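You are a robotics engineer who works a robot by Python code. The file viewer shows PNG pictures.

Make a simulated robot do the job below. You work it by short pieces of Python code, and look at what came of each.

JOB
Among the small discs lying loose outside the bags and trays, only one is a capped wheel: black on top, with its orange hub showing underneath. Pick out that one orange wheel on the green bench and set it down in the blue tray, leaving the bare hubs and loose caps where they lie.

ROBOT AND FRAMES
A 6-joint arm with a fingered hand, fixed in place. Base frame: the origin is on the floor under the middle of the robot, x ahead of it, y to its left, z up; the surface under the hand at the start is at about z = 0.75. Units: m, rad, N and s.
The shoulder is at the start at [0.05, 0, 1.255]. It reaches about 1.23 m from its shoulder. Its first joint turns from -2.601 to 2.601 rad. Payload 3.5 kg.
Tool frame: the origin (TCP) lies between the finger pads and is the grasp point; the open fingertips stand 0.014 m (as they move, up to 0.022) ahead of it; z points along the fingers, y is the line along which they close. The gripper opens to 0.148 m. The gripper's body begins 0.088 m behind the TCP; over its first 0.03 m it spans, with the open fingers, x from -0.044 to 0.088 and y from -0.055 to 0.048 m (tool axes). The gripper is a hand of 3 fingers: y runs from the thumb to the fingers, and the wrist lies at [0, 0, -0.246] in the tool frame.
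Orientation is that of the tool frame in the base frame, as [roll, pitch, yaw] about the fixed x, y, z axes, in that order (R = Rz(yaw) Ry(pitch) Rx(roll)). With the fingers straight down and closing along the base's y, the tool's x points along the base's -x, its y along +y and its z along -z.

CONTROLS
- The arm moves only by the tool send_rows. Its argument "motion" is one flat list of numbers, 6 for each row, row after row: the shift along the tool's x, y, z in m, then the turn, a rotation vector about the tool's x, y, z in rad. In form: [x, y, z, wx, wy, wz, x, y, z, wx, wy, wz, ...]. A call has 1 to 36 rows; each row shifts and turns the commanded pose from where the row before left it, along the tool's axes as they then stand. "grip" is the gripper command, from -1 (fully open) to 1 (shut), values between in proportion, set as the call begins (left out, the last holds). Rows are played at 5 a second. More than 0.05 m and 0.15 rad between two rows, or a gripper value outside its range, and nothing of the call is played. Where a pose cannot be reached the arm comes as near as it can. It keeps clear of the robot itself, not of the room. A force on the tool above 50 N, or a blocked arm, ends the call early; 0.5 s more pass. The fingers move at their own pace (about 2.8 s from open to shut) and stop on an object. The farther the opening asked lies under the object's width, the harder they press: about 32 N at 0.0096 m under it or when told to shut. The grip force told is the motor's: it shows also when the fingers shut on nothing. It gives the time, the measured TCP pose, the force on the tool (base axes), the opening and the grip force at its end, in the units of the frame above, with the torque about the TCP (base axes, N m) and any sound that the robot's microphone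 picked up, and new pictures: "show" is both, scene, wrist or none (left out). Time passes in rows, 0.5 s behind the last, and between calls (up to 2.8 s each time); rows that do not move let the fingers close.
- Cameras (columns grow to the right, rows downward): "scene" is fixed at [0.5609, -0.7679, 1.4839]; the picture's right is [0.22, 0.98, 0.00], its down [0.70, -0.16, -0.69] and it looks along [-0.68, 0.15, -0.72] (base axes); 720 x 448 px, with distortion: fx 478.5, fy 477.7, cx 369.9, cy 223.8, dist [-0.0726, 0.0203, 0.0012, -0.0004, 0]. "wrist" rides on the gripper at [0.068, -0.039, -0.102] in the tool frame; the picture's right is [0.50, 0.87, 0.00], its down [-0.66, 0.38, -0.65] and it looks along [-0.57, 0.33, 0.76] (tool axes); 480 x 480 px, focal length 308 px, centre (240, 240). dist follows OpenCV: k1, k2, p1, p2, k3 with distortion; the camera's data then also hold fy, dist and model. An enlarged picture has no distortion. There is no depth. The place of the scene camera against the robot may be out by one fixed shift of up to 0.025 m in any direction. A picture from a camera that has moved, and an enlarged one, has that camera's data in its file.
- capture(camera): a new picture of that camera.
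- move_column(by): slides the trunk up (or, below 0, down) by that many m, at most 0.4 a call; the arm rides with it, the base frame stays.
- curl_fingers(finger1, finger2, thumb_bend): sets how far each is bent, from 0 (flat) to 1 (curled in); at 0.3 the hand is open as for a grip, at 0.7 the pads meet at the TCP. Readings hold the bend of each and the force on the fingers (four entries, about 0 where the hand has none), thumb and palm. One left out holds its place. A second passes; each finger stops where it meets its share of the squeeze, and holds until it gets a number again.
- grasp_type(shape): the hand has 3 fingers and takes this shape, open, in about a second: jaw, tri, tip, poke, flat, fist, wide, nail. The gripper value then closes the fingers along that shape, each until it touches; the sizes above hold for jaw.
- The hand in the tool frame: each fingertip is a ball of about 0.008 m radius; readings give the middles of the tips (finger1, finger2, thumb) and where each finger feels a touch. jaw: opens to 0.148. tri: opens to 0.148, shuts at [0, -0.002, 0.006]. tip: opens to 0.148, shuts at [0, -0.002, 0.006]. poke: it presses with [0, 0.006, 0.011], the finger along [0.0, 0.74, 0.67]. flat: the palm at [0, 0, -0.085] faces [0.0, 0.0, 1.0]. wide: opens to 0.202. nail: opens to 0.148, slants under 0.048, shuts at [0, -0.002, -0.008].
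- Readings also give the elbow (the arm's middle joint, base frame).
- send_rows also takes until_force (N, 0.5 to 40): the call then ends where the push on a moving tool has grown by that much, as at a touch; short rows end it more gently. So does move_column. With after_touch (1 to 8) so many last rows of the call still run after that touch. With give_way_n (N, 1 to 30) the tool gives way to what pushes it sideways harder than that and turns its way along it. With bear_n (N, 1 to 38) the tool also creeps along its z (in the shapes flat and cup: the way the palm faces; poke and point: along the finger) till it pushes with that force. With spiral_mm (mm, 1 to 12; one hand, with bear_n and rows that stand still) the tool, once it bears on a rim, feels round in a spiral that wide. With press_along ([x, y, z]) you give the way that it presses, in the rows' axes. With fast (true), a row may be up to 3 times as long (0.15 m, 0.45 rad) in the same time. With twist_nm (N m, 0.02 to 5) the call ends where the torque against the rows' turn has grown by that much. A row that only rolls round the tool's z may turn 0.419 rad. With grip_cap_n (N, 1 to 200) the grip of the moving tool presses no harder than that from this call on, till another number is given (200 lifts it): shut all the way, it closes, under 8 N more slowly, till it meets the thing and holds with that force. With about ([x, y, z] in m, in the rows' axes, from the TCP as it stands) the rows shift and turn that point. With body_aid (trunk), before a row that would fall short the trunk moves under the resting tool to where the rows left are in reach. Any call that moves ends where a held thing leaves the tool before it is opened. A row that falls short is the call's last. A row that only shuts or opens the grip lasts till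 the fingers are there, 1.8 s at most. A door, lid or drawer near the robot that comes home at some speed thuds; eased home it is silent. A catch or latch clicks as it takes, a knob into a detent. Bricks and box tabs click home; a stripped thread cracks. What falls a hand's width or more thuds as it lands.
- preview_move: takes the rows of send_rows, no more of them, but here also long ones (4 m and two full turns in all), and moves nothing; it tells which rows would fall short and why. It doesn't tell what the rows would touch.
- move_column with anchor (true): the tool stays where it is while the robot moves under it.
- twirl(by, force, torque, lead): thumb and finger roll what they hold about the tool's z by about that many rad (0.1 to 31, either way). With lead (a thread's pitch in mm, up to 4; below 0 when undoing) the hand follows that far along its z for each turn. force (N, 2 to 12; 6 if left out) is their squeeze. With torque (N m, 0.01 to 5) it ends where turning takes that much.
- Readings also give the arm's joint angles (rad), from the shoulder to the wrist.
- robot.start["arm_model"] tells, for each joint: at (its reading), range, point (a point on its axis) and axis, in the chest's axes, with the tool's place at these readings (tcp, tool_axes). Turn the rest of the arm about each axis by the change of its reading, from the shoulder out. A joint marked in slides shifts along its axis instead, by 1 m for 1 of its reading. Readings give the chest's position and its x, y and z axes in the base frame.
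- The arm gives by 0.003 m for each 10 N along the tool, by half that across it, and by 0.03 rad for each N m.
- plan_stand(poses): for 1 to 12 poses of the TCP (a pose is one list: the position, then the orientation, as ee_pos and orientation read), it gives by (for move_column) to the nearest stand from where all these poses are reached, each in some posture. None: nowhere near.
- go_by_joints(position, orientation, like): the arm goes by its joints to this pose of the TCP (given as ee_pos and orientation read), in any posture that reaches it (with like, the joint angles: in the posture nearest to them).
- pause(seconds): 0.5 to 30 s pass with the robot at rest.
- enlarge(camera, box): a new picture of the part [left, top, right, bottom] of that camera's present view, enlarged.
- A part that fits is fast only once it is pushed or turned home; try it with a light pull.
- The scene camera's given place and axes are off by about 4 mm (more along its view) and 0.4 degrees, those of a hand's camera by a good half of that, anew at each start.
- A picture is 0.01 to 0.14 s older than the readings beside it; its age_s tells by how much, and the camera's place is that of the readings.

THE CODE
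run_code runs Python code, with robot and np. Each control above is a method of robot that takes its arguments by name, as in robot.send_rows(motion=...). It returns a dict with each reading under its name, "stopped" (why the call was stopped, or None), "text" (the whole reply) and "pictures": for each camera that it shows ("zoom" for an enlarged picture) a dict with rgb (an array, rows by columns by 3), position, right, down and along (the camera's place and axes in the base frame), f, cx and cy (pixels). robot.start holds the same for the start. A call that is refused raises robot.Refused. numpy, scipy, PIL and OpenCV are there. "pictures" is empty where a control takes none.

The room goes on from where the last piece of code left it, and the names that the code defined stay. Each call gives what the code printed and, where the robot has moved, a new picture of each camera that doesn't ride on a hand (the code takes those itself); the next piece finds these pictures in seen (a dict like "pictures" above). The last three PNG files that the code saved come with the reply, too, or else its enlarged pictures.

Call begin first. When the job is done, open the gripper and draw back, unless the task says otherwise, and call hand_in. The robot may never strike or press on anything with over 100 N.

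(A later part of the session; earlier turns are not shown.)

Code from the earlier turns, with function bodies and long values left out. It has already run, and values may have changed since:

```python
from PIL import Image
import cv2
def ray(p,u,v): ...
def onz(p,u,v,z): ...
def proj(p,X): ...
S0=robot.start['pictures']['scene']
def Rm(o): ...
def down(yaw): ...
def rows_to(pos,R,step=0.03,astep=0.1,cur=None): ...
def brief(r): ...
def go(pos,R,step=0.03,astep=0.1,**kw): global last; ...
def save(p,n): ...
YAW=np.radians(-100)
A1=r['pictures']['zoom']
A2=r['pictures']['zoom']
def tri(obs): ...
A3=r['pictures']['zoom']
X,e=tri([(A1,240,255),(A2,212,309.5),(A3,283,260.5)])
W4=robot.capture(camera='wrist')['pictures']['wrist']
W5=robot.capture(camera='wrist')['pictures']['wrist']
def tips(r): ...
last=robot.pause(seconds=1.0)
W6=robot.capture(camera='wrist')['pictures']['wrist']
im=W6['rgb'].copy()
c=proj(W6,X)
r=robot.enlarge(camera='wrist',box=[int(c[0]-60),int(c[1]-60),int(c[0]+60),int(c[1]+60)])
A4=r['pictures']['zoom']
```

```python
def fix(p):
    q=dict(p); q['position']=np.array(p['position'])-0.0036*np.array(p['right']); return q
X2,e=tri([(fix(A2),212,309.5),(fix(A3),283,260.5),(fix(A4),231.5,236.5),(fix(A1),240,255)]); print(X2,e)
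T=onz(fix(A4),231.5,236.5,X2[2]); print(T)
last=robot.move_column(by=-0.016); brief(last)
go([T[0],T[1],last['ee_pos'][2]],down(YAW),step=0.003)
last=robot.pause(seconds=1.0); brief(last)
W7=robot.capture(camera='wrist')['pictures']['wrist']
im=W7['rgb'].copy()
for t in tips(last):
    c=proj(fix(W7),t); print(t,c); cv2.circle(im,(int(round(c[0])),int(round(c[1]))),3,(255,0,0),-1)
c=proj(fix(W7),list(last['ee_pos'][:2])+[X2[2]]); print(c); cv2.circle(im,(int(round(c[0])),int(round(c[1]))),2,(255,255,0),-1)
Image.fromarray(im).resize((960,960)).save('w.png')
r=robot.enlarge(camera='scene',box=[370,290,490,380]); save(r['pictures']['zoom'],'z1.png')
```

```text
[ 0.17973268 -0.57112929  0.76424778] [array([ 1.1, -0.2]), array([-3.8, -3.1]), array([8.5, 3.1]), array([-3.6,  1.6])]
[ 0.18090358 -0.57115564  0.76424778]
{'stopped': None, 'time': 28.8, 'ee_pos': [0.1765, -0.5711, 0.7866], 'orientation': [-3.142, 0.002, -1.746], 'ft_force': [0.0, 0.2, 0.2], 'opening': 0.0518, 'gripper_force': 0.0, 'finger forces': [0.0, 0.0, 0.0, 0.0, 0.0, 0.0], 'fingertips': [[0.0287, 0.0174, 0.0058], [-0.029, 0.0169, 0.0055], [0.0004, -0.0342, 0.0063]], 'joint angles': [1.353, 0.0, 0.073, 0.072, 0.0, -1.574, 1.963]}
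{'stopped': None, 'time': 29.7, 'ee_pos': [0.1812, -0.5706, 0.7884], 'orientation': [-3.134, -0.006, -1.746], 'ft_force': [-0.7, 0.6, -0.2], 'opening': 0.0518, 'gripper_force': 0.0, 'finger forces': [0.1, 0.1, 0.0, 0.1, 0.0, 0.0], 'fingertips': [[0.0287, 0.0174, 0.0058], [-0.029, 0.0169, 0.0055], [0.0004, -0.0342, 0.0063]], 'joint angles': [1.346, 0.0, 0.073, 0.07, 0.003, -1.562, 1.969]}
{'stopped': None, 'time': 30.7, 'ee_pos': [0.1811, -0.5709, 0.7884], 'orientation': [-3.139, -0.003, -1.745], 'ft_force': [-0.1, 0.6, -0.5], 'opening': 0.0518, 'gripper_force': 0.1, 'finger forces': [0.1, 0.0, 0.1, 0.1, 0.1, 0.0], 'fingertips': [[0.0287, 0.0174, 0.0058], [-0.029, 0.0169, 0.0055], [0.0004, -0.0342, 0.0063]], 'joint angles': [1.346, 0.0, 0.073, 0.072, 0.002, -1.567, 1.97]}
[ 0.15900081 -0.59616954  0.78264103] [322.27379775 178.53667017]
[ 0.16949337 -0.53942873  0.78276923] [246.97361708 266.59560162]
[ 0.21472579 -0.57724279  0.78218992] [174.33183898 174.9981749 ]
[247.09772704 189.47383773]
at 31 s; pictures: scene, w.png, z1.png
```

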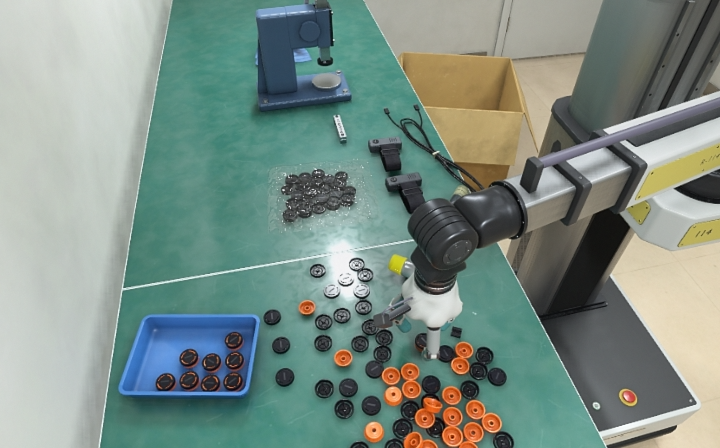

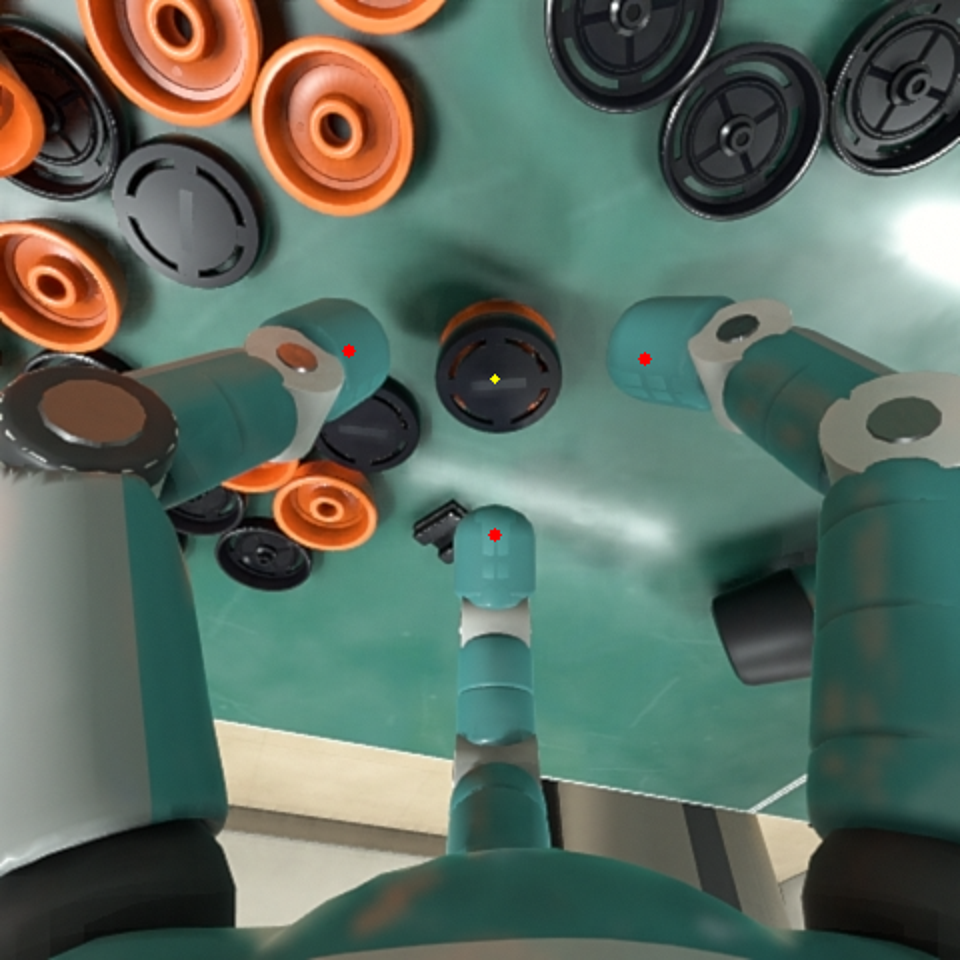

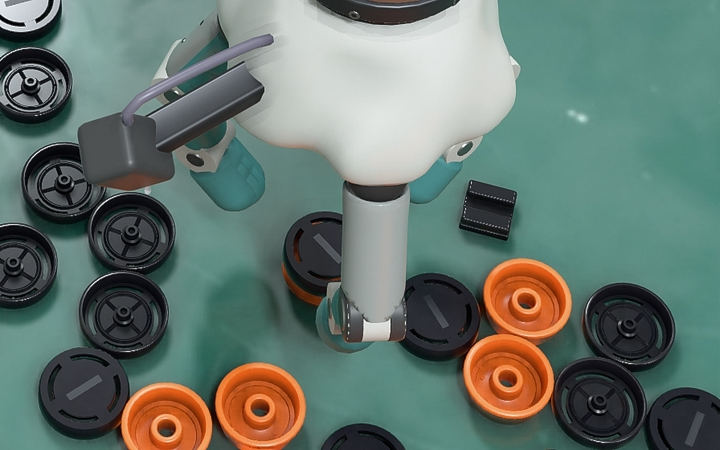

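```python
last=robot.move_column(by=-0.014); brief(last)
last=robot.move_column(by=-0.013,until_force=2.5); print(last['text'])
last=robot.pause(seconds=0.6); brief(last)
W8=robot.capture(camera='wrist')['pictures']['wrist']
Image.fromarray(W8['rgb']).resize((960,960)).save('w.png')
r=robot.enlarge(camera='scene',box=[370,290,490,380]); save(r['pictures']['zoom'],'z1.png')
```

```text
{'stopped': None, 'time': 31.4, 'ee_pos': [0.1805, -0.571, 0.7734], 'orientation': [-3.139, -0.003, -1.745], 'ft_force': [-0.1, -0.4, 0.7], 'opening': 0.0518, 'gripper_force': 0.1, 'finger forces': [0.0, 0.0, 0.1, 0.0, 0.1, 0.1], 'fingertips': [[0.0287, 0.0174, 0.0058], [-0.029, 0.0169, 0.0055], [0.0004, -0.0342, 0.0063]], 'joint angles': [1.346, 0.0, 0.073, 0.072, 0.002, -1.567, 1.97]}
time: 32.8
ee_pos: [0.1803, -0.5709, 0.7658]
orientation: [-3.14, -0.003, -1.745]
ft_force: [-0.5, -1.1, 1.2]
wrist_torque: [0.0, -0.03, 0.04]
opening: 0.0525
gripper_force: 0.0
shape: tip
bend: [0.56, 0.56, 0.55]
finger forces: [0.0, 0.4, 0.1, 0.0, 0.1, 0.0]
fingertips: [[0.0296, 0.0174, 0.0055], [-0.029, 0.0169, 0.0055], [0.0004, -0.0342, 0.0063]]
touch: [-, [-0.0306, 0.0151, 0.0151], -]
joint angles: [1.344, 0.0, 0.073, 0.072, 0.002, -1.567, 1.97]
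elbow: [0.1591, -0.4707, 1.0103]
trunk travel left (down, up): [-0.526, 0.444]
chest position: [-0.0009, 0.0004, 1.0111]
chest axes: [[1.0, 0.0, 0.0001], [0.0, 1.0, -0.0002], [-0.0001, 0.0002, 1.0]]
stopped: the force on the tool changed by as much as was asked; the commanded pose is now the measured one
{'stopped': None, 'time': 33.4, 'ee_pos': [0.1813, -0.5701, 0.7661], 'orientation': [-3.139, -0.001, -1.745], 'ft_force': [0.4, 0.1, 0.5], 'opening': 0.0524, 'gripper_force': 0.0, 'finger forces': [0.0, 0.6, 0.0, 0.0, 0.1, 0.0], 'fingertips': [[0.0289, 0.0165, 0.0058], [-0.0303, 0.0164, 0.0057], [0.0004, -0.0342, 0.0063]], 'joint angles': [1.347, 0.0, 0.073, 0.072, 0.002, -1.567, 1.969]}
at 33 s; pictures: scene, w.png, z1.png
```

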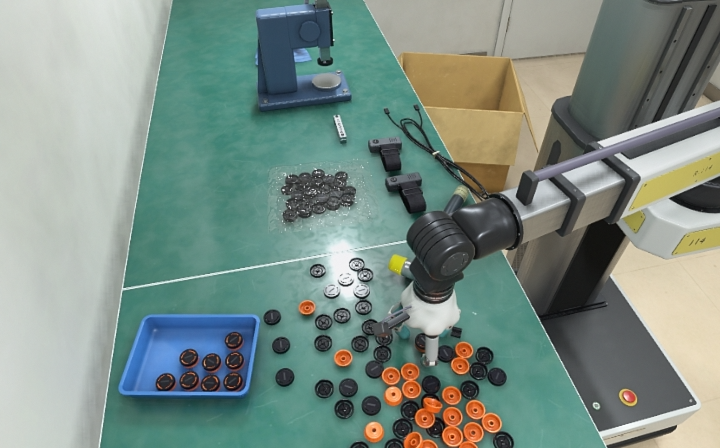

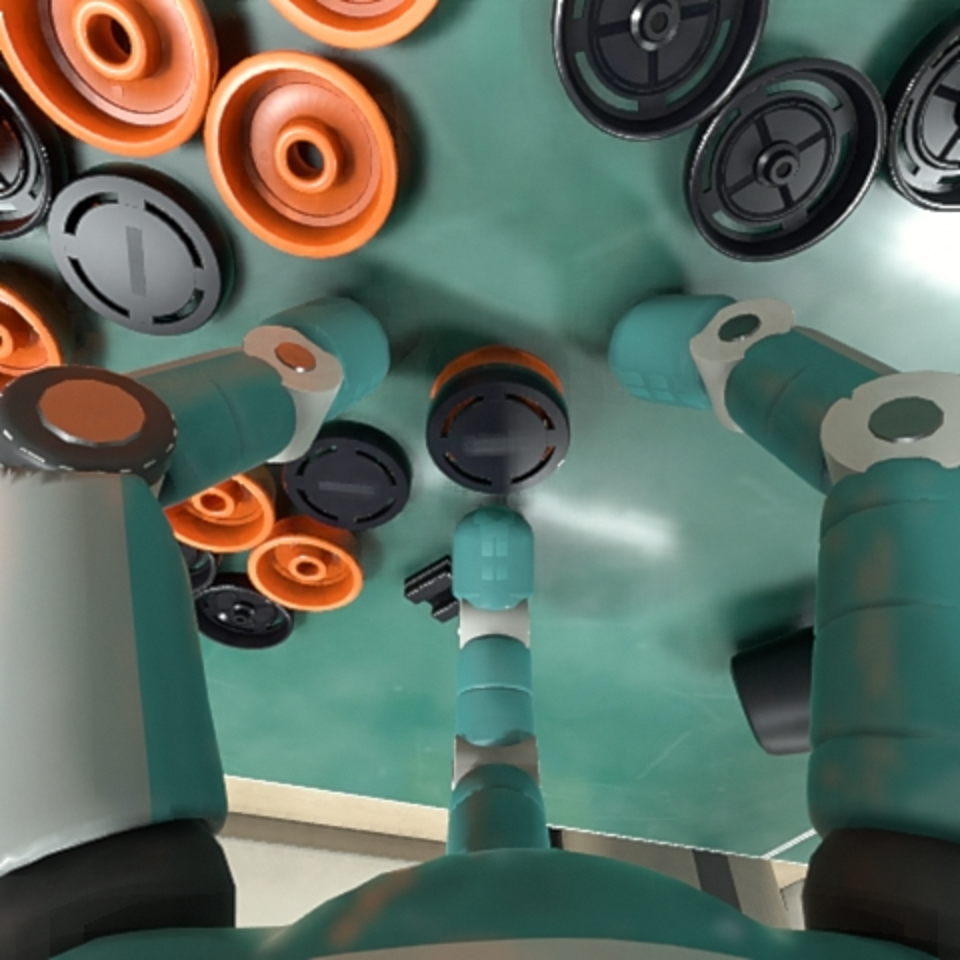

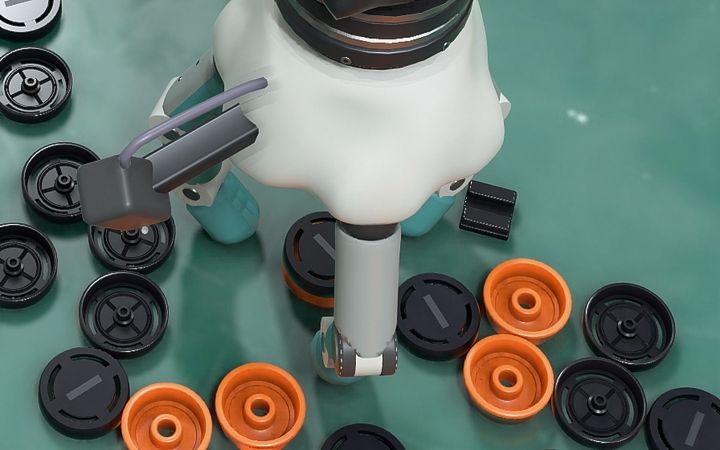

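```python
last=robot.move_column(by=0.001); brief(last)
last=robot.send_rows(motion=[0]*6*10,grip=1.0,grip_cap_n=7); print(last['text'])
last=robot.pause(seconds=0.6); brief(last)
W9=robot.capture(camera='wrist')['pictures']['wrist']
Image.fromarray(W9['rgb']).resize((960,960)).save('w.png')
r=robot.enlarge(camera='scene',box=[370,290,490,380]); save(r['pictures']['zoom'],'z1.png')
```

```text
{'stopped': None, 'time': 34.2, 'ee_pos': [0.1817, -0.5704, 0.7665], 'orientation': [-3.139, -0.003, -1.745], 'ft_force': [-0.5, -0.1, -0.5], 'opening': 0.0524, 'gripper_force': 0.1, 'finger forces': [0.0, 0.1, 0.2, 0.0, 0.1, 0.0], 'fingertips': [[0.0289, 0.0165, 0.0058], [-0.0295, 0.0178, 0.0056], [0.0004, -0.0342, 0.0063]], 'joint angles': [1.346, 0.0, 0.073, 0.072, 0.002, -1.567, 1.969]}
time: 37.6
ee_pos: [0.1817, -0.5703, 0.7665]
orientation: [-3.139, -0.003, -1.745]
ft_force: [0.4, 0.2, 0.9]
mean force: [-0.06, -0.12, 0.36]
wrist_torque: [0.01, 0.01, -0.01]
opening: 0.0276
gripper_force: 7.0
shape: tip
bend: [0.64, 0.64, 0.61]
finger forces: [6.6, 6.8, 0.0, 0.0, 6.3, 0.0]
fingertips: [[0.0165, 0.01, 0.0059], [-0.0169, 0.0107, 0.0055], [-0.0005, -0.0227, 0.006]]
touch: [[0.013, 0.0071, 0.0054], [-0.0121, 0.0063, 0.006], [0.0005, -0.0174, 0.006]]
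joint angles: [1.346, 0.0, 0.073, 0.072, 0.002, -1.567, 1.969]
elbow: [0.1583, -0.4715, 1.0126]
joints allow a turn about the tool's z of: [1.047, -4.887]
trunk travel left (down, up): [-0.527, 0.443]
chest position: [-0.0008, 0.0001, 1.0116]
chest axes: [[1.0, 0.0, 0.0], [0.0, 1.0, 0.0001], [0.0, -0.0001, 1.0]]
{'stopped': None, 'time': 38.2, 'ee_pos': [0.1817, -0.5703, 0.7665], 'orientation': [-3.139, -0.003, -1.745], 'ft_force': [-0.2, 0.3, -1.0], 'opening': 0.0276, 'gripper_force': 6.6, 'finger forces': [6.5, 6.7, 0.0, 0.0, 6.2, 0.0], 'fingertips': [[0.0165, 0.01, 0.0059], [-0.0169, 0.0107, 0.0055], [-0.0005, -0.0227, 0.006]], 'joint angles': [1.346, 0.0, 0.073, 0.072, 0.002, -1.567, 1.969]}
at 38 s; pictures: scene, w.png, z1.png
```

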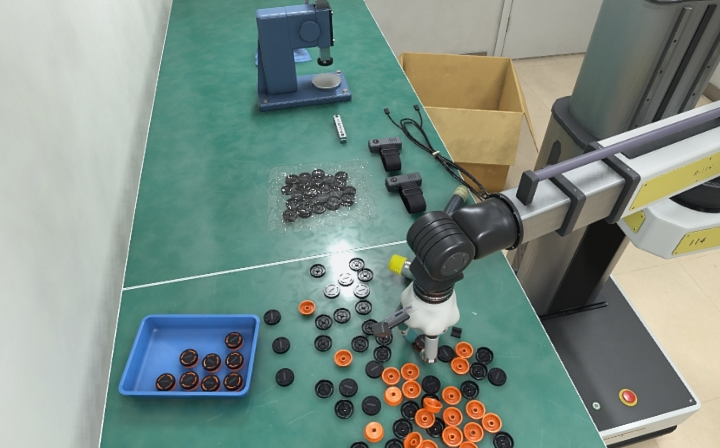

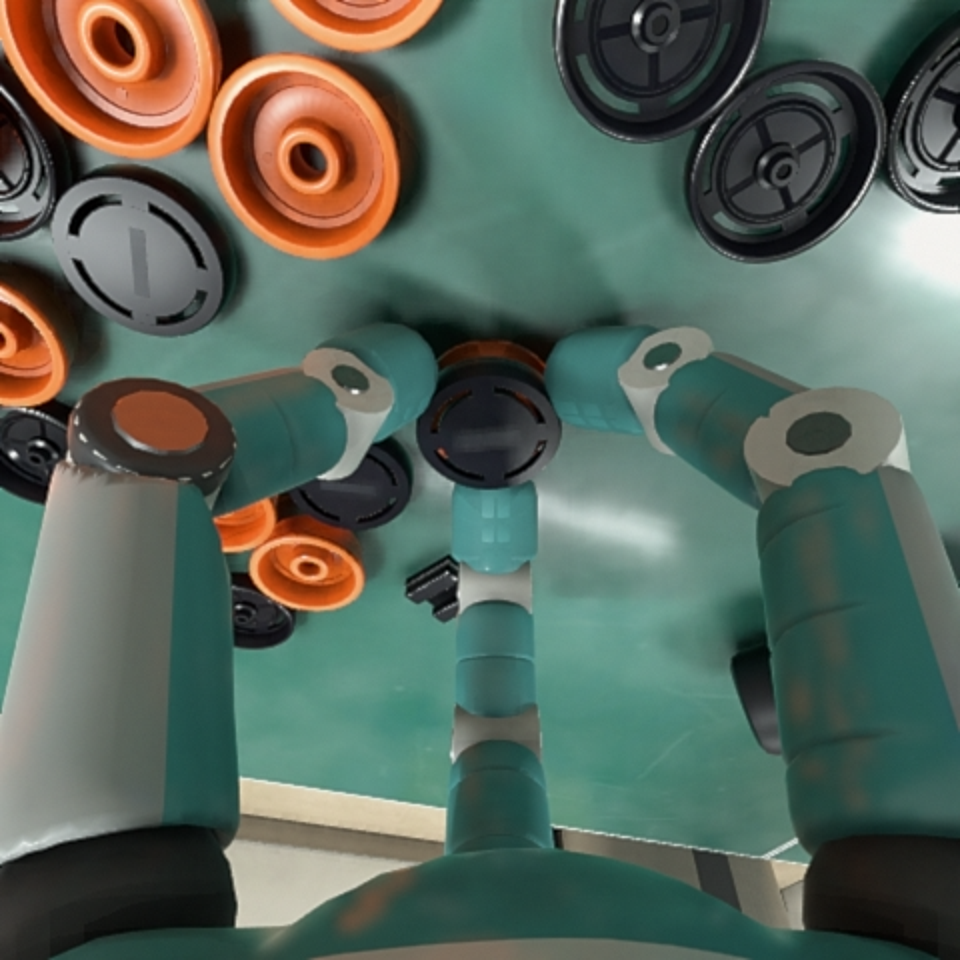

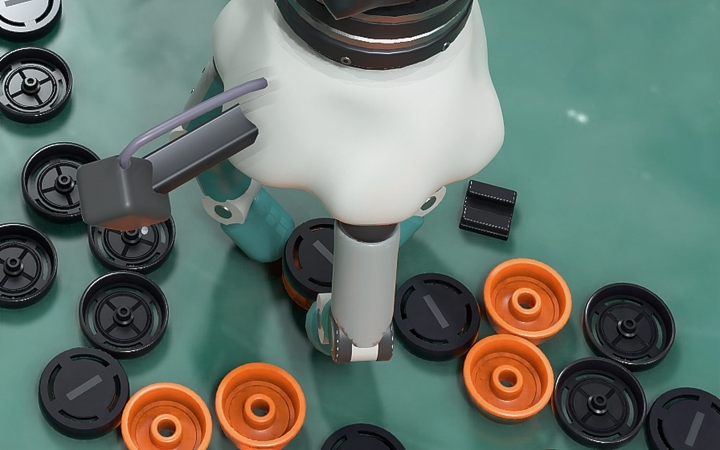

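```python
last=robot.move_column(by=0.015); brief(last)
if last['opening']>0.024 and not last['stopped']:
    last=robot.move_column(by=0.06); brief(last)
last=robot.pause(seconds=0.6); brief(last)
W10=robot.capture(camera='wrist')['pictures']['wrist']
Image.fromarray(W10['rgb']).resize((960,960)).save('w.png')
r=robot.enlarge(camera='scene',box=[370,280,510,380]); save(r['pictures']['zoom'],'z1.png')
```

```text
{'stopped': None, 'time': 38.9, 'ee_pos': [0.1811, -0.5702, 0.7817], 'orientation': [-3.139, -0.003, -1.745], 'ft_force': [0.1, 0.1, -0.1], 'opening': 0.0276, 'gripper_force': 7.4, 'finger forces': [6.6, 6.7, 0.1, 0.0, 6.3, 0.0], 'fingertips': [[0.0165, 0.01, 0.0059], [-0.0169, 0.0107, 0.0055], [-0.0005, -0.0227, 0.006]], 'joint angles': [1.346, 0.0, 0.073, 0.072, 0.002, -1.567, 1.969]}
{'stopped': None, 'time': 40.1, 'ee_pos': [0.1797, -0.5713, 0.8421], 'orientation': [-3.139, -0.003, -1.745], 'ft_force': [0.8, -0.4, -0.4], 'opening': 0.0276, 'gripper_force': 7.2, 'finger forces': [6.7, 6.7, 0.1, 0.1, 6.3, 0.0], 'fingertips': [[0.0165, 0.01, 0.0059], [-0.0169, 0.0107, 0.0055], [-0.0005, -0.0227, 0.006]], 'joint angles': [1.347, 0.0, 0.073, 0.072, 0.002, -1.567, 1.969]}
{'stopped': None, 'time': 40.8, 'ee_pos': [0.1797, -0.5712, 0.842], 'orientation': [-3.139, -0.003, -1.745], 'ft_force': [-0.3, 0.2, -1.0], 'opening': 0.0276, 'gripper_force': 6.7, 'finger forces': [6.5, 6.7, 0.1, 0.0, 6.2, 0.1], 'fingertips': [[0.0165, 0.01, 0.0059], [-0.0169, 0.0107, 0.0055], [-0.0005, -0.0227, 0.006]], 'joint angles': [1.346, 0.0, 0.073, 0.072, 0.002, -1.567, 1.969]}
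at 41 s; pictures: scene, w.png, z1.png
```

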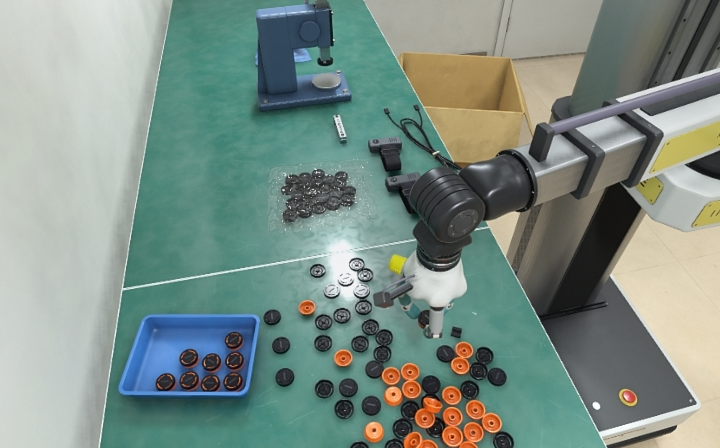

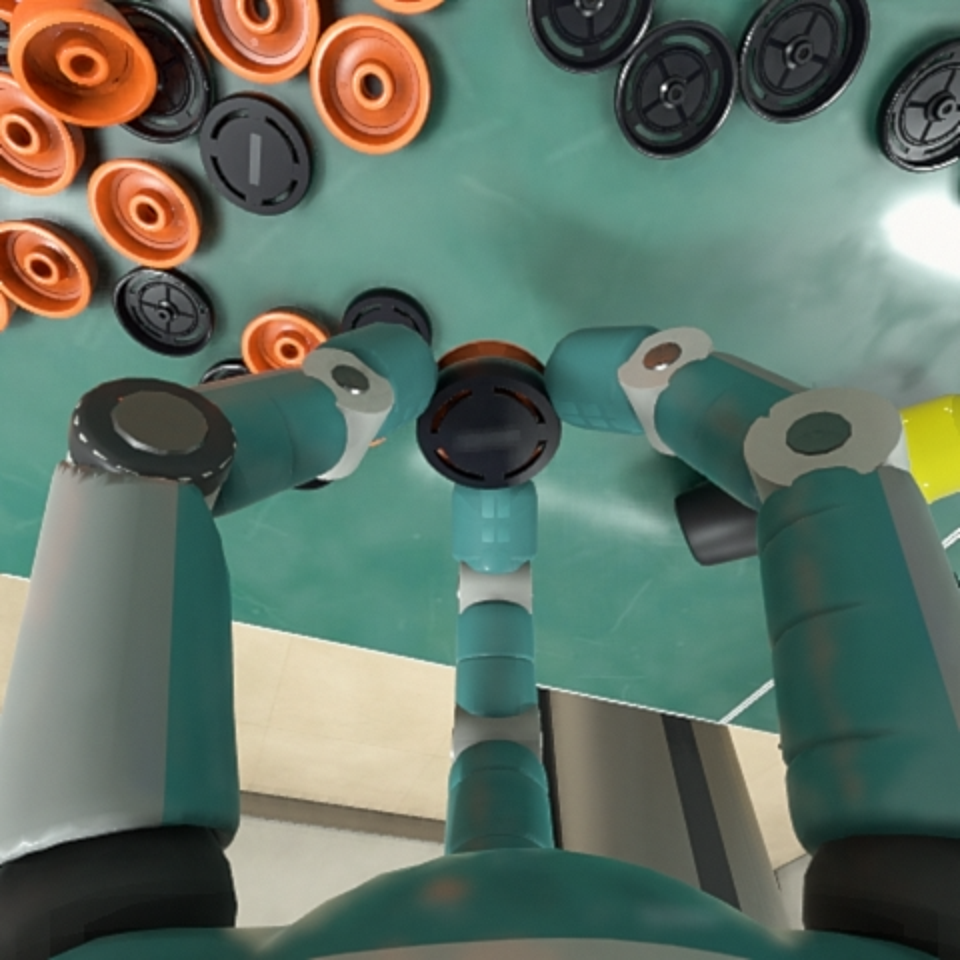

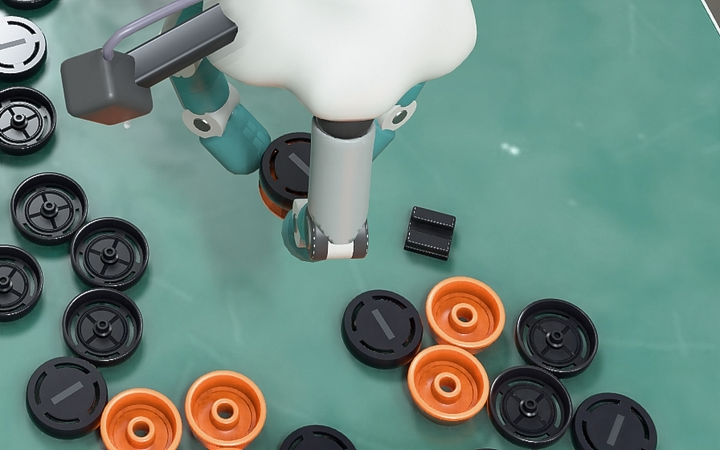

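```python
def tool_pt(P,r,u,v,off):
    o,d=ray(fix(P),u,v); Ri=Rm(r['orientation']).inv()
    o=Ri.apply(o-np.array(r['ee_pos'])); d=Ri.apply(d)
    n=np.array([np.sin(np.radians(30)),-np.cos(np.radians(30)),0]); rad=np.array([np.cos(np.radians(30)),np.sin(np.radians(30)),0])
    t=(off-o@n)/(d@n); q=o+t*d
    return round(q@rad,4),round(q[2],4)
for off in [0.010,0.012]:
    print(off,'distal hinge r,z',tool_pt(W10,last,331,177.5,off),'mid hinge',tool_pt(W10,last,409,216.5,off))
go([0.13,-0.80,last['ee_pos'][2]],down(YAW),step=0.012); 
if not last['stopped']:
    go([0.10,-0.985,last['ee_pos'][2]],down(YAW),step=0.010)
print(last['text'])
last=robot.pause(seconds=1.0); brief(last)
W11=robot.capture(camera='wrist')['pictures']['wrist']
Image.fromarray(W11['rgb']).resize((960,960)).save('w.png')
r=robot.enlarge(camera='scene',box=[80,270,290,410]); save(r['pictures']['zoom'],'z1.png')
```

```text
0.01 distal hinge r,z (np.float64(0.0356), np.float64(-0.0077)) mid hinge (np.float64(0.0484), np.float64(-0.0383))
0.012 distal hinge r,z (np.float64(0.0356), np.float64(-0.0107)) mid hinge (np.float64(0.048), np.float64(-0.0403))
{'stopped': None, 'time': 45.2, 'ee_pos': [0.1302, -0.8014, 0.8413], 'orientation': [-3.139, -0.001, -1.745], 'ft_force': [-0.8, -0.3, -0.5], 'opening': 0.0276, 'gripper_force': 6.8, 'finger forces': [6.7, 6.6, 0.0, 0.0, 6.4, 0.0], 'fingertips': [[0.0165, 0.01, 0.0059], [-0.0169, 0.0107, 0.0055], [-0.0005, -0.0227, 0.006]], 'joint angles': [1.471, 0.0, 0.183, 0.182, 0.003, -1.567, 1.845]}
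{'stopped': None, 'time': 49.4, 'ee_pos': [0.0977, -0.9837, 0.8417], 'orientation': [3.14, 0.0, -1.745], 'ft_force': [-0.3, -0.6, 0.6], 'opening': 0.0281, 'gripper_force': 6.5, 'finger forces': [6.3, 6.2, 0.0, 0.1, 6.2, 0.0], 'fingertips': [[0.0165, 0.01, 0.0059], [-0.0177, 0.0107, 0.0069], [-0.0005, -0.0227, 0.006]], 'joint angles': [1.522, 0.0, 0.274, 0.271, -0.002, -1.571, 1.794]}
time: 49.4
ee_pos: [0.0977, -0.9837, 0.8417]
orientation: [3.14, 0.0, -1.745]
ft_force: [-0.3, -0.6, 0.6]
wrist_torque: [-0.01, 0.05, 0.02]
opening: 0.0281
gripper_force: 6.5
shape: tip
bend: [0.64, 0.63, 0.61]
finger forces: [6.3, 6.2, 0.0, 0.1, 6.2, 0.0]
fingertips: [[0.0165, 0.01, 0.0059], [-0.0177, 0.0107, 0.0069], [-0.0005, -0.0227, 0.006]]
touch: [[0.0111, 0.0076, 0.0072], [-0.0127, 0.0077, 0.006], [-0.0002, -0.0171, 0.0053]]
joint angles: [1.522, 0.0, 0.274, 0.271, -0.002, -1.571, 1.794]
elbow: [0.0938, -0.8835, 1.0848]
joints allow a turn about the tool's z of: [1.222, -4.712]
trunk travel left (down, up): [-0.602, 0.368]
chest position: [0.0003, -0.0003, 1.0879]
chest axes: [[1.0, 0.0, 0.0], [0.0, 1.0, 0.0], [0.0, 0.0, 1.0]]
{'stopped': None, 'time': 50.4, 'ee_pos': [0.0976, -0.9838, 0.8416], 'orientation': [3.14, -0.002, -1.746], 'ft_force': [0.1, 0.2, -0.1], 'opening': 0.0281, 'gripper_force': 6.8, 'finger forces': [6.4, 6.3, 0.0, 0.0, 6.2, 0.0], 'fingertips': [[0.0165, 0.01, 0.0059], [-0.0177, 0.0107, 0.0069], [-0.0005, -0.0227, 0.006]], 'joint angles': [1.522, 0.0, 0.274, 0.271, -0.002, -1.569, 1.794]}
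at 50 s; pictures: scene, w.png, z1.png
```

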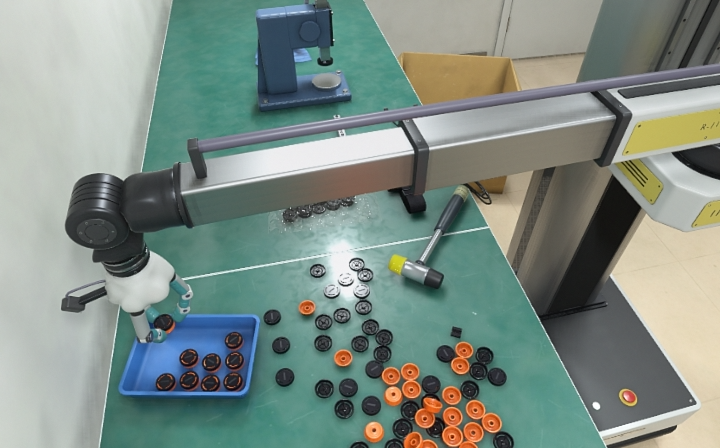

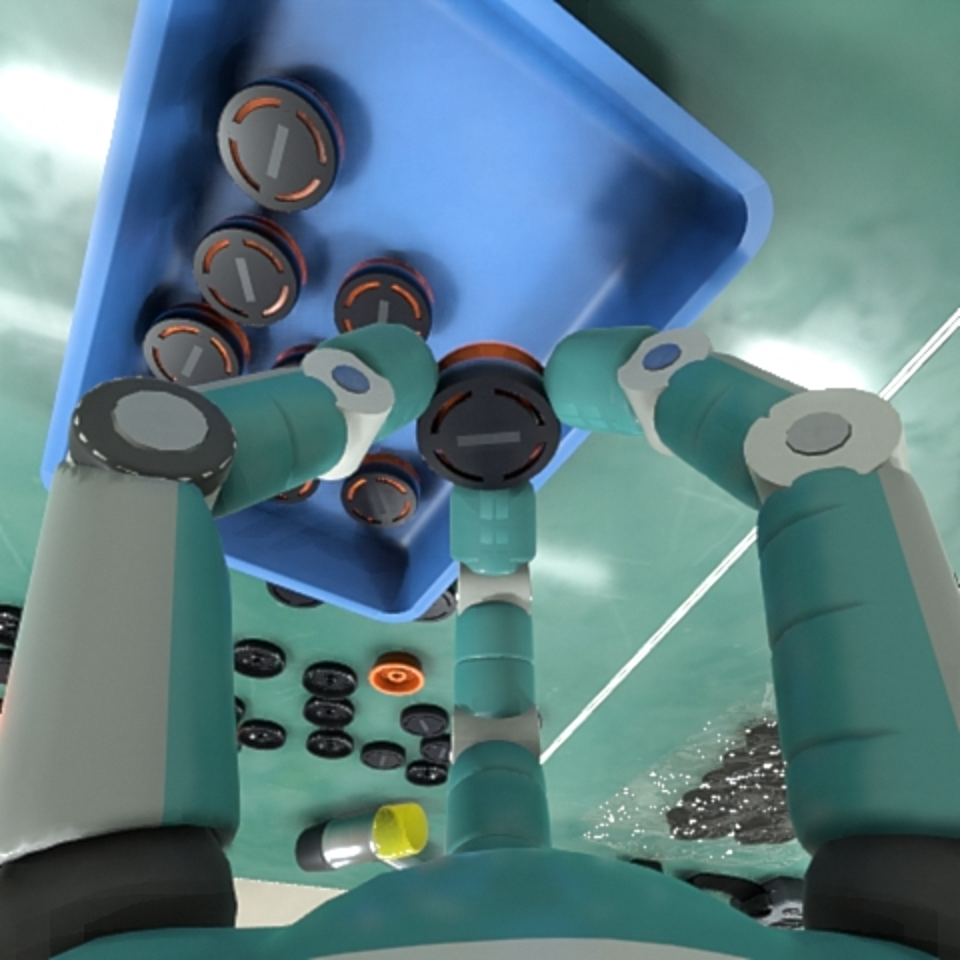

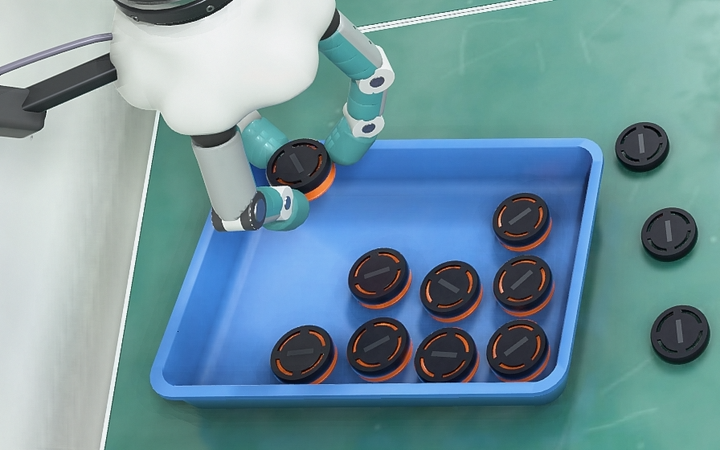

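```python
F4,F11=fix(W4),fix(W11)
print('a',tri([(F4,158,17),(F11,139,75.5)]))
print('b',tri([(F4,141,80),(F11,123.5,139.5)]))
print('c',tri([(F4,204,102),(F11,191.5,158)]))
print('h',tri([(F4,199,198),(F11,189.5,250)]))
print('corner1',tri([(F4,384,39),(F11,386.5,103)]))
print('corner2',tri([(F4,210,262),(F11,200,311)]))
def ortho(P,z,x0=0.0,x1=0.24,y0=-1.10,y1=-0.82,s=3000):
    xs=np.arange(x0,x1,1/s); ys=np.arange(y0,y1,1/s)
    XX,YY=np.meshgrid(xs,ys,indexing='ij')
    d=np.stack([XX,YY,np.full_like(XX,z)],-1)-P['position']
    zz=d@P['along']; u=P['cx']+P['f']*(d@P['right'])/zz; v=P['cy']+P['f']*(d@P['down'])/zz
    im=cv2.remap(P['rgb'],u.astype('f'),v.astype('f'),cv2.INTER_LINEAR)
    for x in np.arange(x0,x1,0.02):
        cv2.line(im,(0,int((x-x0)*s)),(im.shape[1],int((x-x0)*s)),(255,255,255),1); cv2.putText(im,'%.2f'%x,(0,int((x-x0)*s)+12),0,0.4,(255,255,0))
    for y in np.arange(y0,y1,0.02):
        cv2.line(im,(int((y-y0)*s),0),(int((y-y0)*s),im.shape[0]),(255,255,255),1); cv2.putText(im,'%.2f'%y,(int((y-y0)*s),25),0,0.4,(255,255,0))
    return im
Image.fromarray(ortho(F4,0.783)).save('o1.png')
Image.fromarray(ortho(F11,0.783)).save('o2.png')
for p in [[0.10,-0.993],[0.10,-0.997],[0.10,-1.0]]:
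    print(p,robot.preview_move(motion=rows_to(p+[last['ee_pos'][2]],down(YAW),0.02))['text'])
```

```text
a (array([ 0.16214325, -1.00212612,  0.7718622 ]), [array([0.6, 0.4]), array([-0.7, -0.4])])
b (array([ 0.16474984, -0.96898934,  0.7783445 ]), [array([1.2, 0.6]), array([-1.3, -0.5])])
c (array([ 0.1263792 , -0.9678464 ,  0.77213502]), [array([0.3, 0.1]), array([-0.4, -0.1])])
h (array([ 0.11039072, -0.89902225,  0.77674194]), [array([0.7, 0.2]), array([-0.8, -0.1])])
corner1 (array([ 0.04675087, -1.03598101,  0.79083463]), [array([ 0., -0.]), array([-0., -0.])])
corner2 (array([ 0.08569796, -0.84465423,  0.78737757]), [array([-0.4, -0.1]), array([0.4, 0.1])])
[0.1, -0.993] every row is in reach
fingertips at the last pose, as now bent (base frame): [[0.09, -1.007, 0.835], [0.096, -0.973, 0.835], [0.125, -0.996, 0.835]]
[0.1, -0.997] would fall short: row 1 (row 1: joint 2, 3 at its end (1 is at the shoulder); short by 0.006 m and 0.0 rad; no clear posture reaches the last pose from here; with body_aid the robot looks for a place from which the rows are in reach)
fingertips at the last pose, as now bent (base frame): [[0.09, -1.011, 0.835], [0.096, -0.977, 0.835], [0.125, -1.0, 0.835]]
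[0.1, -1.0] would fall short: row 1 (row 1: joint 2, 3 at its end (1 is at the shoulder); short by 0.009 m and 0.0 rad; no clear posture reaches the last pose from here; with body_aid the robot looks for a place from which the rows are in reach)
fingertips at the last pose, as now bent (base frame): [[0.09, -1.014, 0.835], [0.096, -0.98, 0.835], [0.125, -1.003, 0.835]]
at 50 s; pictures: scene, o1.png, o2.png
```

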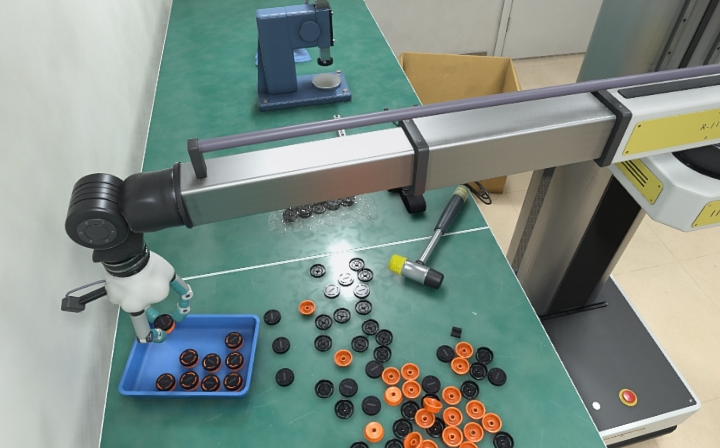

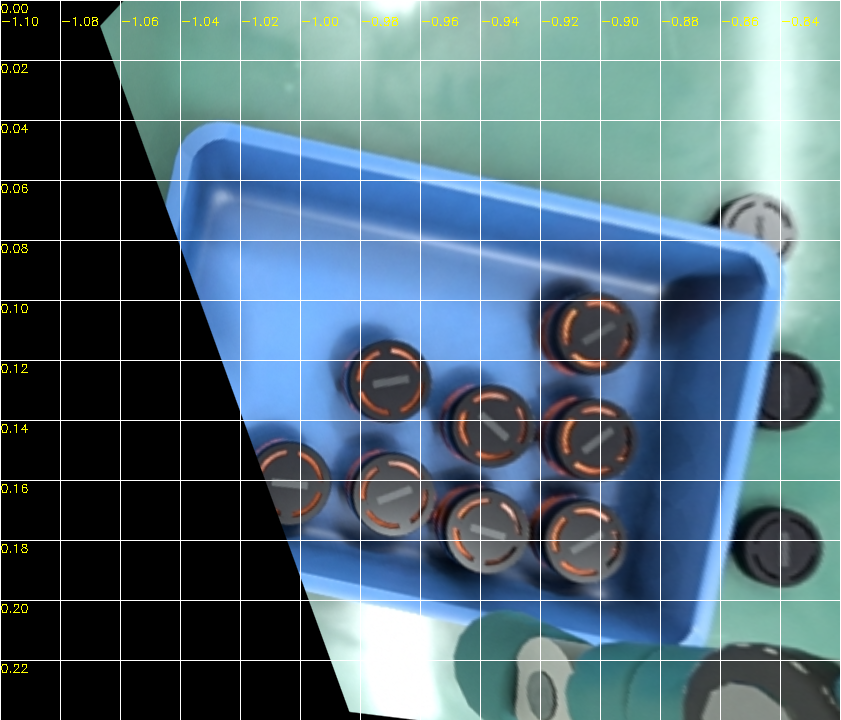

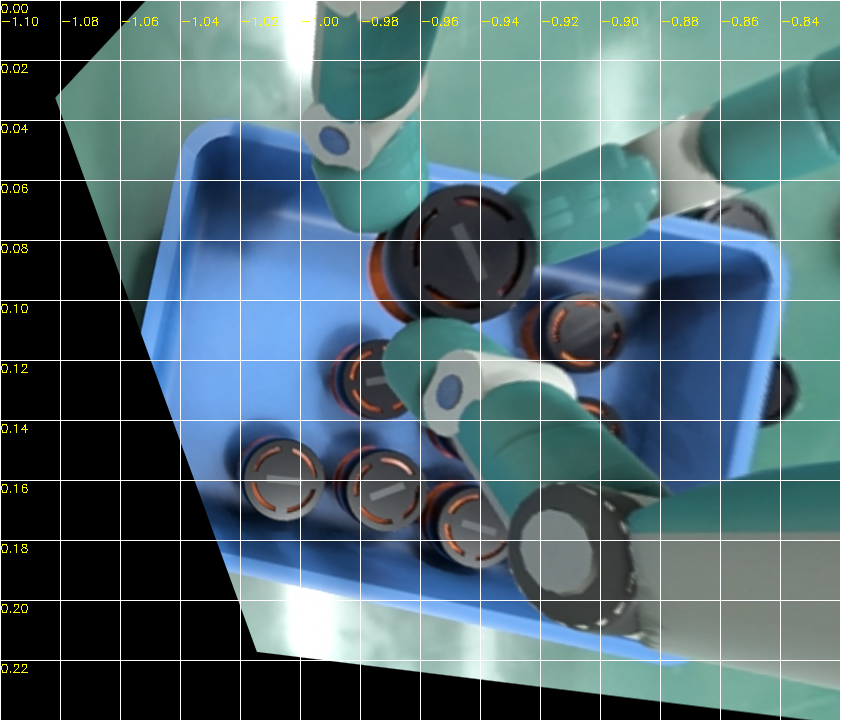

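```python
zr=0.788
L1=onz(F4,368,58,zr)[:2]; L2=onz(F4,222,243,zr)[:2]   # inner rim, long side
E1=onz(F11,366,91,zr)[:2]; E2=onz(F11,255,0,zr)[:2]   # inner rim, far end
print(L1,L2,E1,E2, onz(F11,358,131,zr))
cen=np.array([0.13,-0.95])
def line(a,b):
    d=(b-a)/np.linalg.norm(b-a); n=np.array([-d[1],d[0]])
    if n@(cen-a)<0: n=-n
    return a,n
walls=[line(L1,L2),line(E1,E2)]; print(walls)
others=np.array([onz(F4,u,v,.771)[:2] for u,v in [(158,17),(141,80),(204,102),(169,145),(199,198)]]); print(others)
def clear(p,yaw,op=0.005,det=False):
    cs=[]
    wc=p+0.002*np.array([np.cos(yaw+np.pi/2),np.sin(yaw+np.pi/2)])
    cs.append(np.min(np.linalg.norm(others-wc,axis=1))-0.031)
    for a,n in walls: cs.append(n@(wc-a)-0.012-0.0155)
    for ang in [yaw-np.pi/6,yaw-5*np.pi/6,yaw+np.pi/2]:
        d=np.array([np.cos(ang),np.sin(ang)])
        t=wc+d*(0.021+op); h=wc+d*(0.0356+op); m=wc+d*(0.041+op)
        cs.append(np.min(np.linalg.norm(others-t,axis=1))-0.0155-0.010)
        cs.append(np.min(np.linalg.norm(others-h,axis=1))-0.0155-0.008)
        for a,n in walls:
            cs.append(min(n@(t-a)-0.007-0.010,n@(h-a)-0.003-0.011,n@(m-a)-0.011))
    return np.round(cs,4) if det else min(cs)
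res=[]
for x in np.arange(0.08,0.13,0.002):
  for y in np.arange(-0.991,-0.93,0.002):
    if np.hypot(x-0.05,y)>0.9925: continue
    for yd in range(-140,-60,5):
        res.append((clear(np.array([x,y]),np.radians(yd)),x,y,yd))
res.sort(reverse=True)
for r_ in res[:8]: print(np.round(r_,4))
print(clear(np.array(res[0][1:3]),np.radians(res[0][3]),det=True))
```

```text
[ 0.04830523 -1.02565   ] [ 0.08236244 -0.87002808] [ 0.05767389 -1.03681992] [ 0.11913146 -1.05031304] [ 0.05023294 -1.01932579  0.788     ]
[(array([ 0.04830523, -1.02565   ]), array([ 0.97688047, -0.21378623])), (array([ 0.05767389, -1.03681992]), array([0.21444419, 0.97673624]))]
[[ 0.16262649 -1.00204635]
 [ 0.16685983 -0.96671116]
 [ 0.12661395 -0.96747695]
 [ 0.14211332 -0.93096691]
 [ 0.11055685 -0.89516641]]
[ 2.90e-03  9.40e-02 -9.89e-01 -1.05e+02]
[ 2.70e-03  9.40e-02 -9.91e-01 -1.05e+02]
[ 2.10e-03  9.60e-02 -9.91e-01 -1.10e+02]
[ 2.10e-03  9.60e-02 -9.89e-01 -1.05e+02]
[ 2.00e-03  9.60e-02 -9.91e-01 -1.05e+02]
[ 1.80e-03  9.40e-02 -9.87e-01 -1.05e+02]
[ 1.60e-03  9.60e-02 -9.89e-01 -1.10e+02]
[ 1.50e-03  9.60e-02 -9.87e-01 -1.05e+02]
[0.0068 0.0113 0.0269 0.0381 0.0546 0.0029 0.0047 0.012  0.0211 0.0062
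 0.0605 0.0038 0.0041 0.0478 0.0362]
at 50 s; pictures: none, as the robot has not moved
```

```python
for lim in [0.9925,1.0,1.006]:
    res=[]
    for x in np.arange(0.086,0.125,0.002):
      for y in np.arange(-1.005,-0.975,0.002):
        if np.hypot(x-0.05,y)>lim: continue
        for yd in range(-160,-40,5):
            res.append((clear(np.array([x,y]),np.radians(yd),0.004),x,y,yd))
    res.sort(reverse=True)
    print(lim,[tuple(np.round(r_,4).tolist()) for r_ in res[:4]])
```

```text
0.9925 [(0.0035, 0.094, -0.991, -105.0), (0.0034, 0.094, -0.989, -105.0), (0.003, 0.096, -0.989, -105.0), (0.0029, 0.096, -0.991, -105.0)]
1.0 [(0.0035, 0.094, -0.991, -105.0), (0.0034, 0.094, -0.989, -105.0), (0.0031, 0.096, -0.993, -110.0), (0.003, 0.096, -0.989, -105.0)]
1.006 [(0.0035, 0.094, -0.991, -105.0), (0.0034, 0.094, -0.989, -105.0), (0.0031, 0.096, -0.993, -110.0), (0.003, 0.096, -0.989, -105.0)]
at 50 s; pictures: none, as the robot has not moved
```

```python
Y2=np.radians(-105)
go([0.0945,-0.990,last['ee_pos'][2]],down(Y2),step=0.002,astep=0.02,until_force=5)
print(last['text'])
last=robot.move_column(by=-0.04,until_force=4); brief(last)
last=robot.pause(seconds=1.0); brief(last)
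W12=robot.capture(camera='wrist')['pictures']['wrist']
Image.fromarray(W12['rgb']).resize((960,960)).save('w.png')
r=robot.enlarge(camera='scene',box=[60,270,270,410]); save(r['pictures']['zoom'],'z1.png')
print(clear(np.array(last['ee_pos'][:2]),last['orientation'][2],0.004,det=True))
```

```text
{'stopped': None, 'time': 51.9, 'ee_pos': [0.0966, -0.9897, 0.8416], 'orientation': [3.14, -0.001, -1.83], 'ft_force': [0.4, -0.4, -0.1], 'opening': 0.0281, 'gripper_force': 7.3, 'finger forces': [6.3, 6.3, 0.1, 0.1, 6.2, 0.1], 'fingertips': [[0.0165, 0.01, 0.0059], [-0.0177, 0.0107, 0.0069], [-0.0005, -0.0227, 0.006]], 'joint angles': [1.524, 0.0, 0.276, 0.274, -0.002, -1.571, 1.876]}
time: 51.9
ee_pos: [0.0966, -0.9897, 0.8416]
orientation: [3.14, -0.001, -1.83]
ft_force: [0.4, -0.4, -0.1]
wrist_torque: [0.01, 0.0, 0.0]
opening: 0.0281
gripper_force: 7.3
shape: tip
bend: [0.64, 0.63, 0.61]
finger forces: [6.3, 6.3, 0.1, 0.1, 6.2, 0.1]
fingertips: [[0.0165, 0.01, 0.0059], [-0.0177, 0.0107, 0.0069], [-0.0005, -0.0227, 0.006]]
touch: [[0.0124, 0.0076, 0.0064], [-0.0129, 0.0072, 0.0059], [-0.0006, -0.0177, 0.0056]]
joint angles: [1.524, 0.0, 0.276, 0.274, -0.002, -1.571, 1.876]
elbow: [0.0916, -0.89, 1.0873]
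joints allow a turn about the tool's z of: [1.047, -4.887]
trunk travel left (down, up): [-0.602, 0.368]
chest position: [0.0003, -0.0004, 1.0879]
chest axes: [[1.0, 0.0, 0.0], [0.0, 1.0, 0.0001], [0.0, -0.0001, 1.0]]
{'stopped': None, 'time': 54.8, 'ee_pos': [0.097, -0.9899, 0.8012], 'orientation': [3.14, -0.001, -1.83], 'ft_force': [-0.2, -0.6, -0.1], 'opening': 0.0282, 'gripper_force': 6.4, 'finger forces': [6.8, 6.7, 0.0, 0.1, 6.3, 0.0], 'fingertips': [[0.0165, 0.01, 0.0059], [-0.0166, 0.01, 0.0068], [-0.0005, -0.0227, 0.006]], 'joint angles': [1.524, 0.0, 0.276, 0.274, -0.002, -1.571, 1.876]}
{'stopped': None, 'time': 55.8, 'ee_pos': [0.097, -0.9901, 0.8013], 'orientation': [3.14, -0.001, -1.83], 'ft_force': [0.3, -0.1, -0.3], 'opening': 0.0282, 'gripper_force': 6.8, 'finger forces': [6.7, 6.8, 0.1, 0.0, 6.3, 0.0], 'fingertips': [[0.0165, 0.01, 0.0059], [-0.0166, 0.01, 0.0068], [-0.0005, -0.0227, 0.006]], 'joint angles': [1.524, 0.0, 0.276, 0.274, -0.002, -1.571, 1.876]}
[0.0051 0.0145 0.0265 0.0355 0.0521 0.0067 0.005  0.0087 0.0174 0.0097
 0.0591 0.0043 0.0019 0.0499 0.0359]
at 56 s; pictures: scene, w.png, z1.png
```

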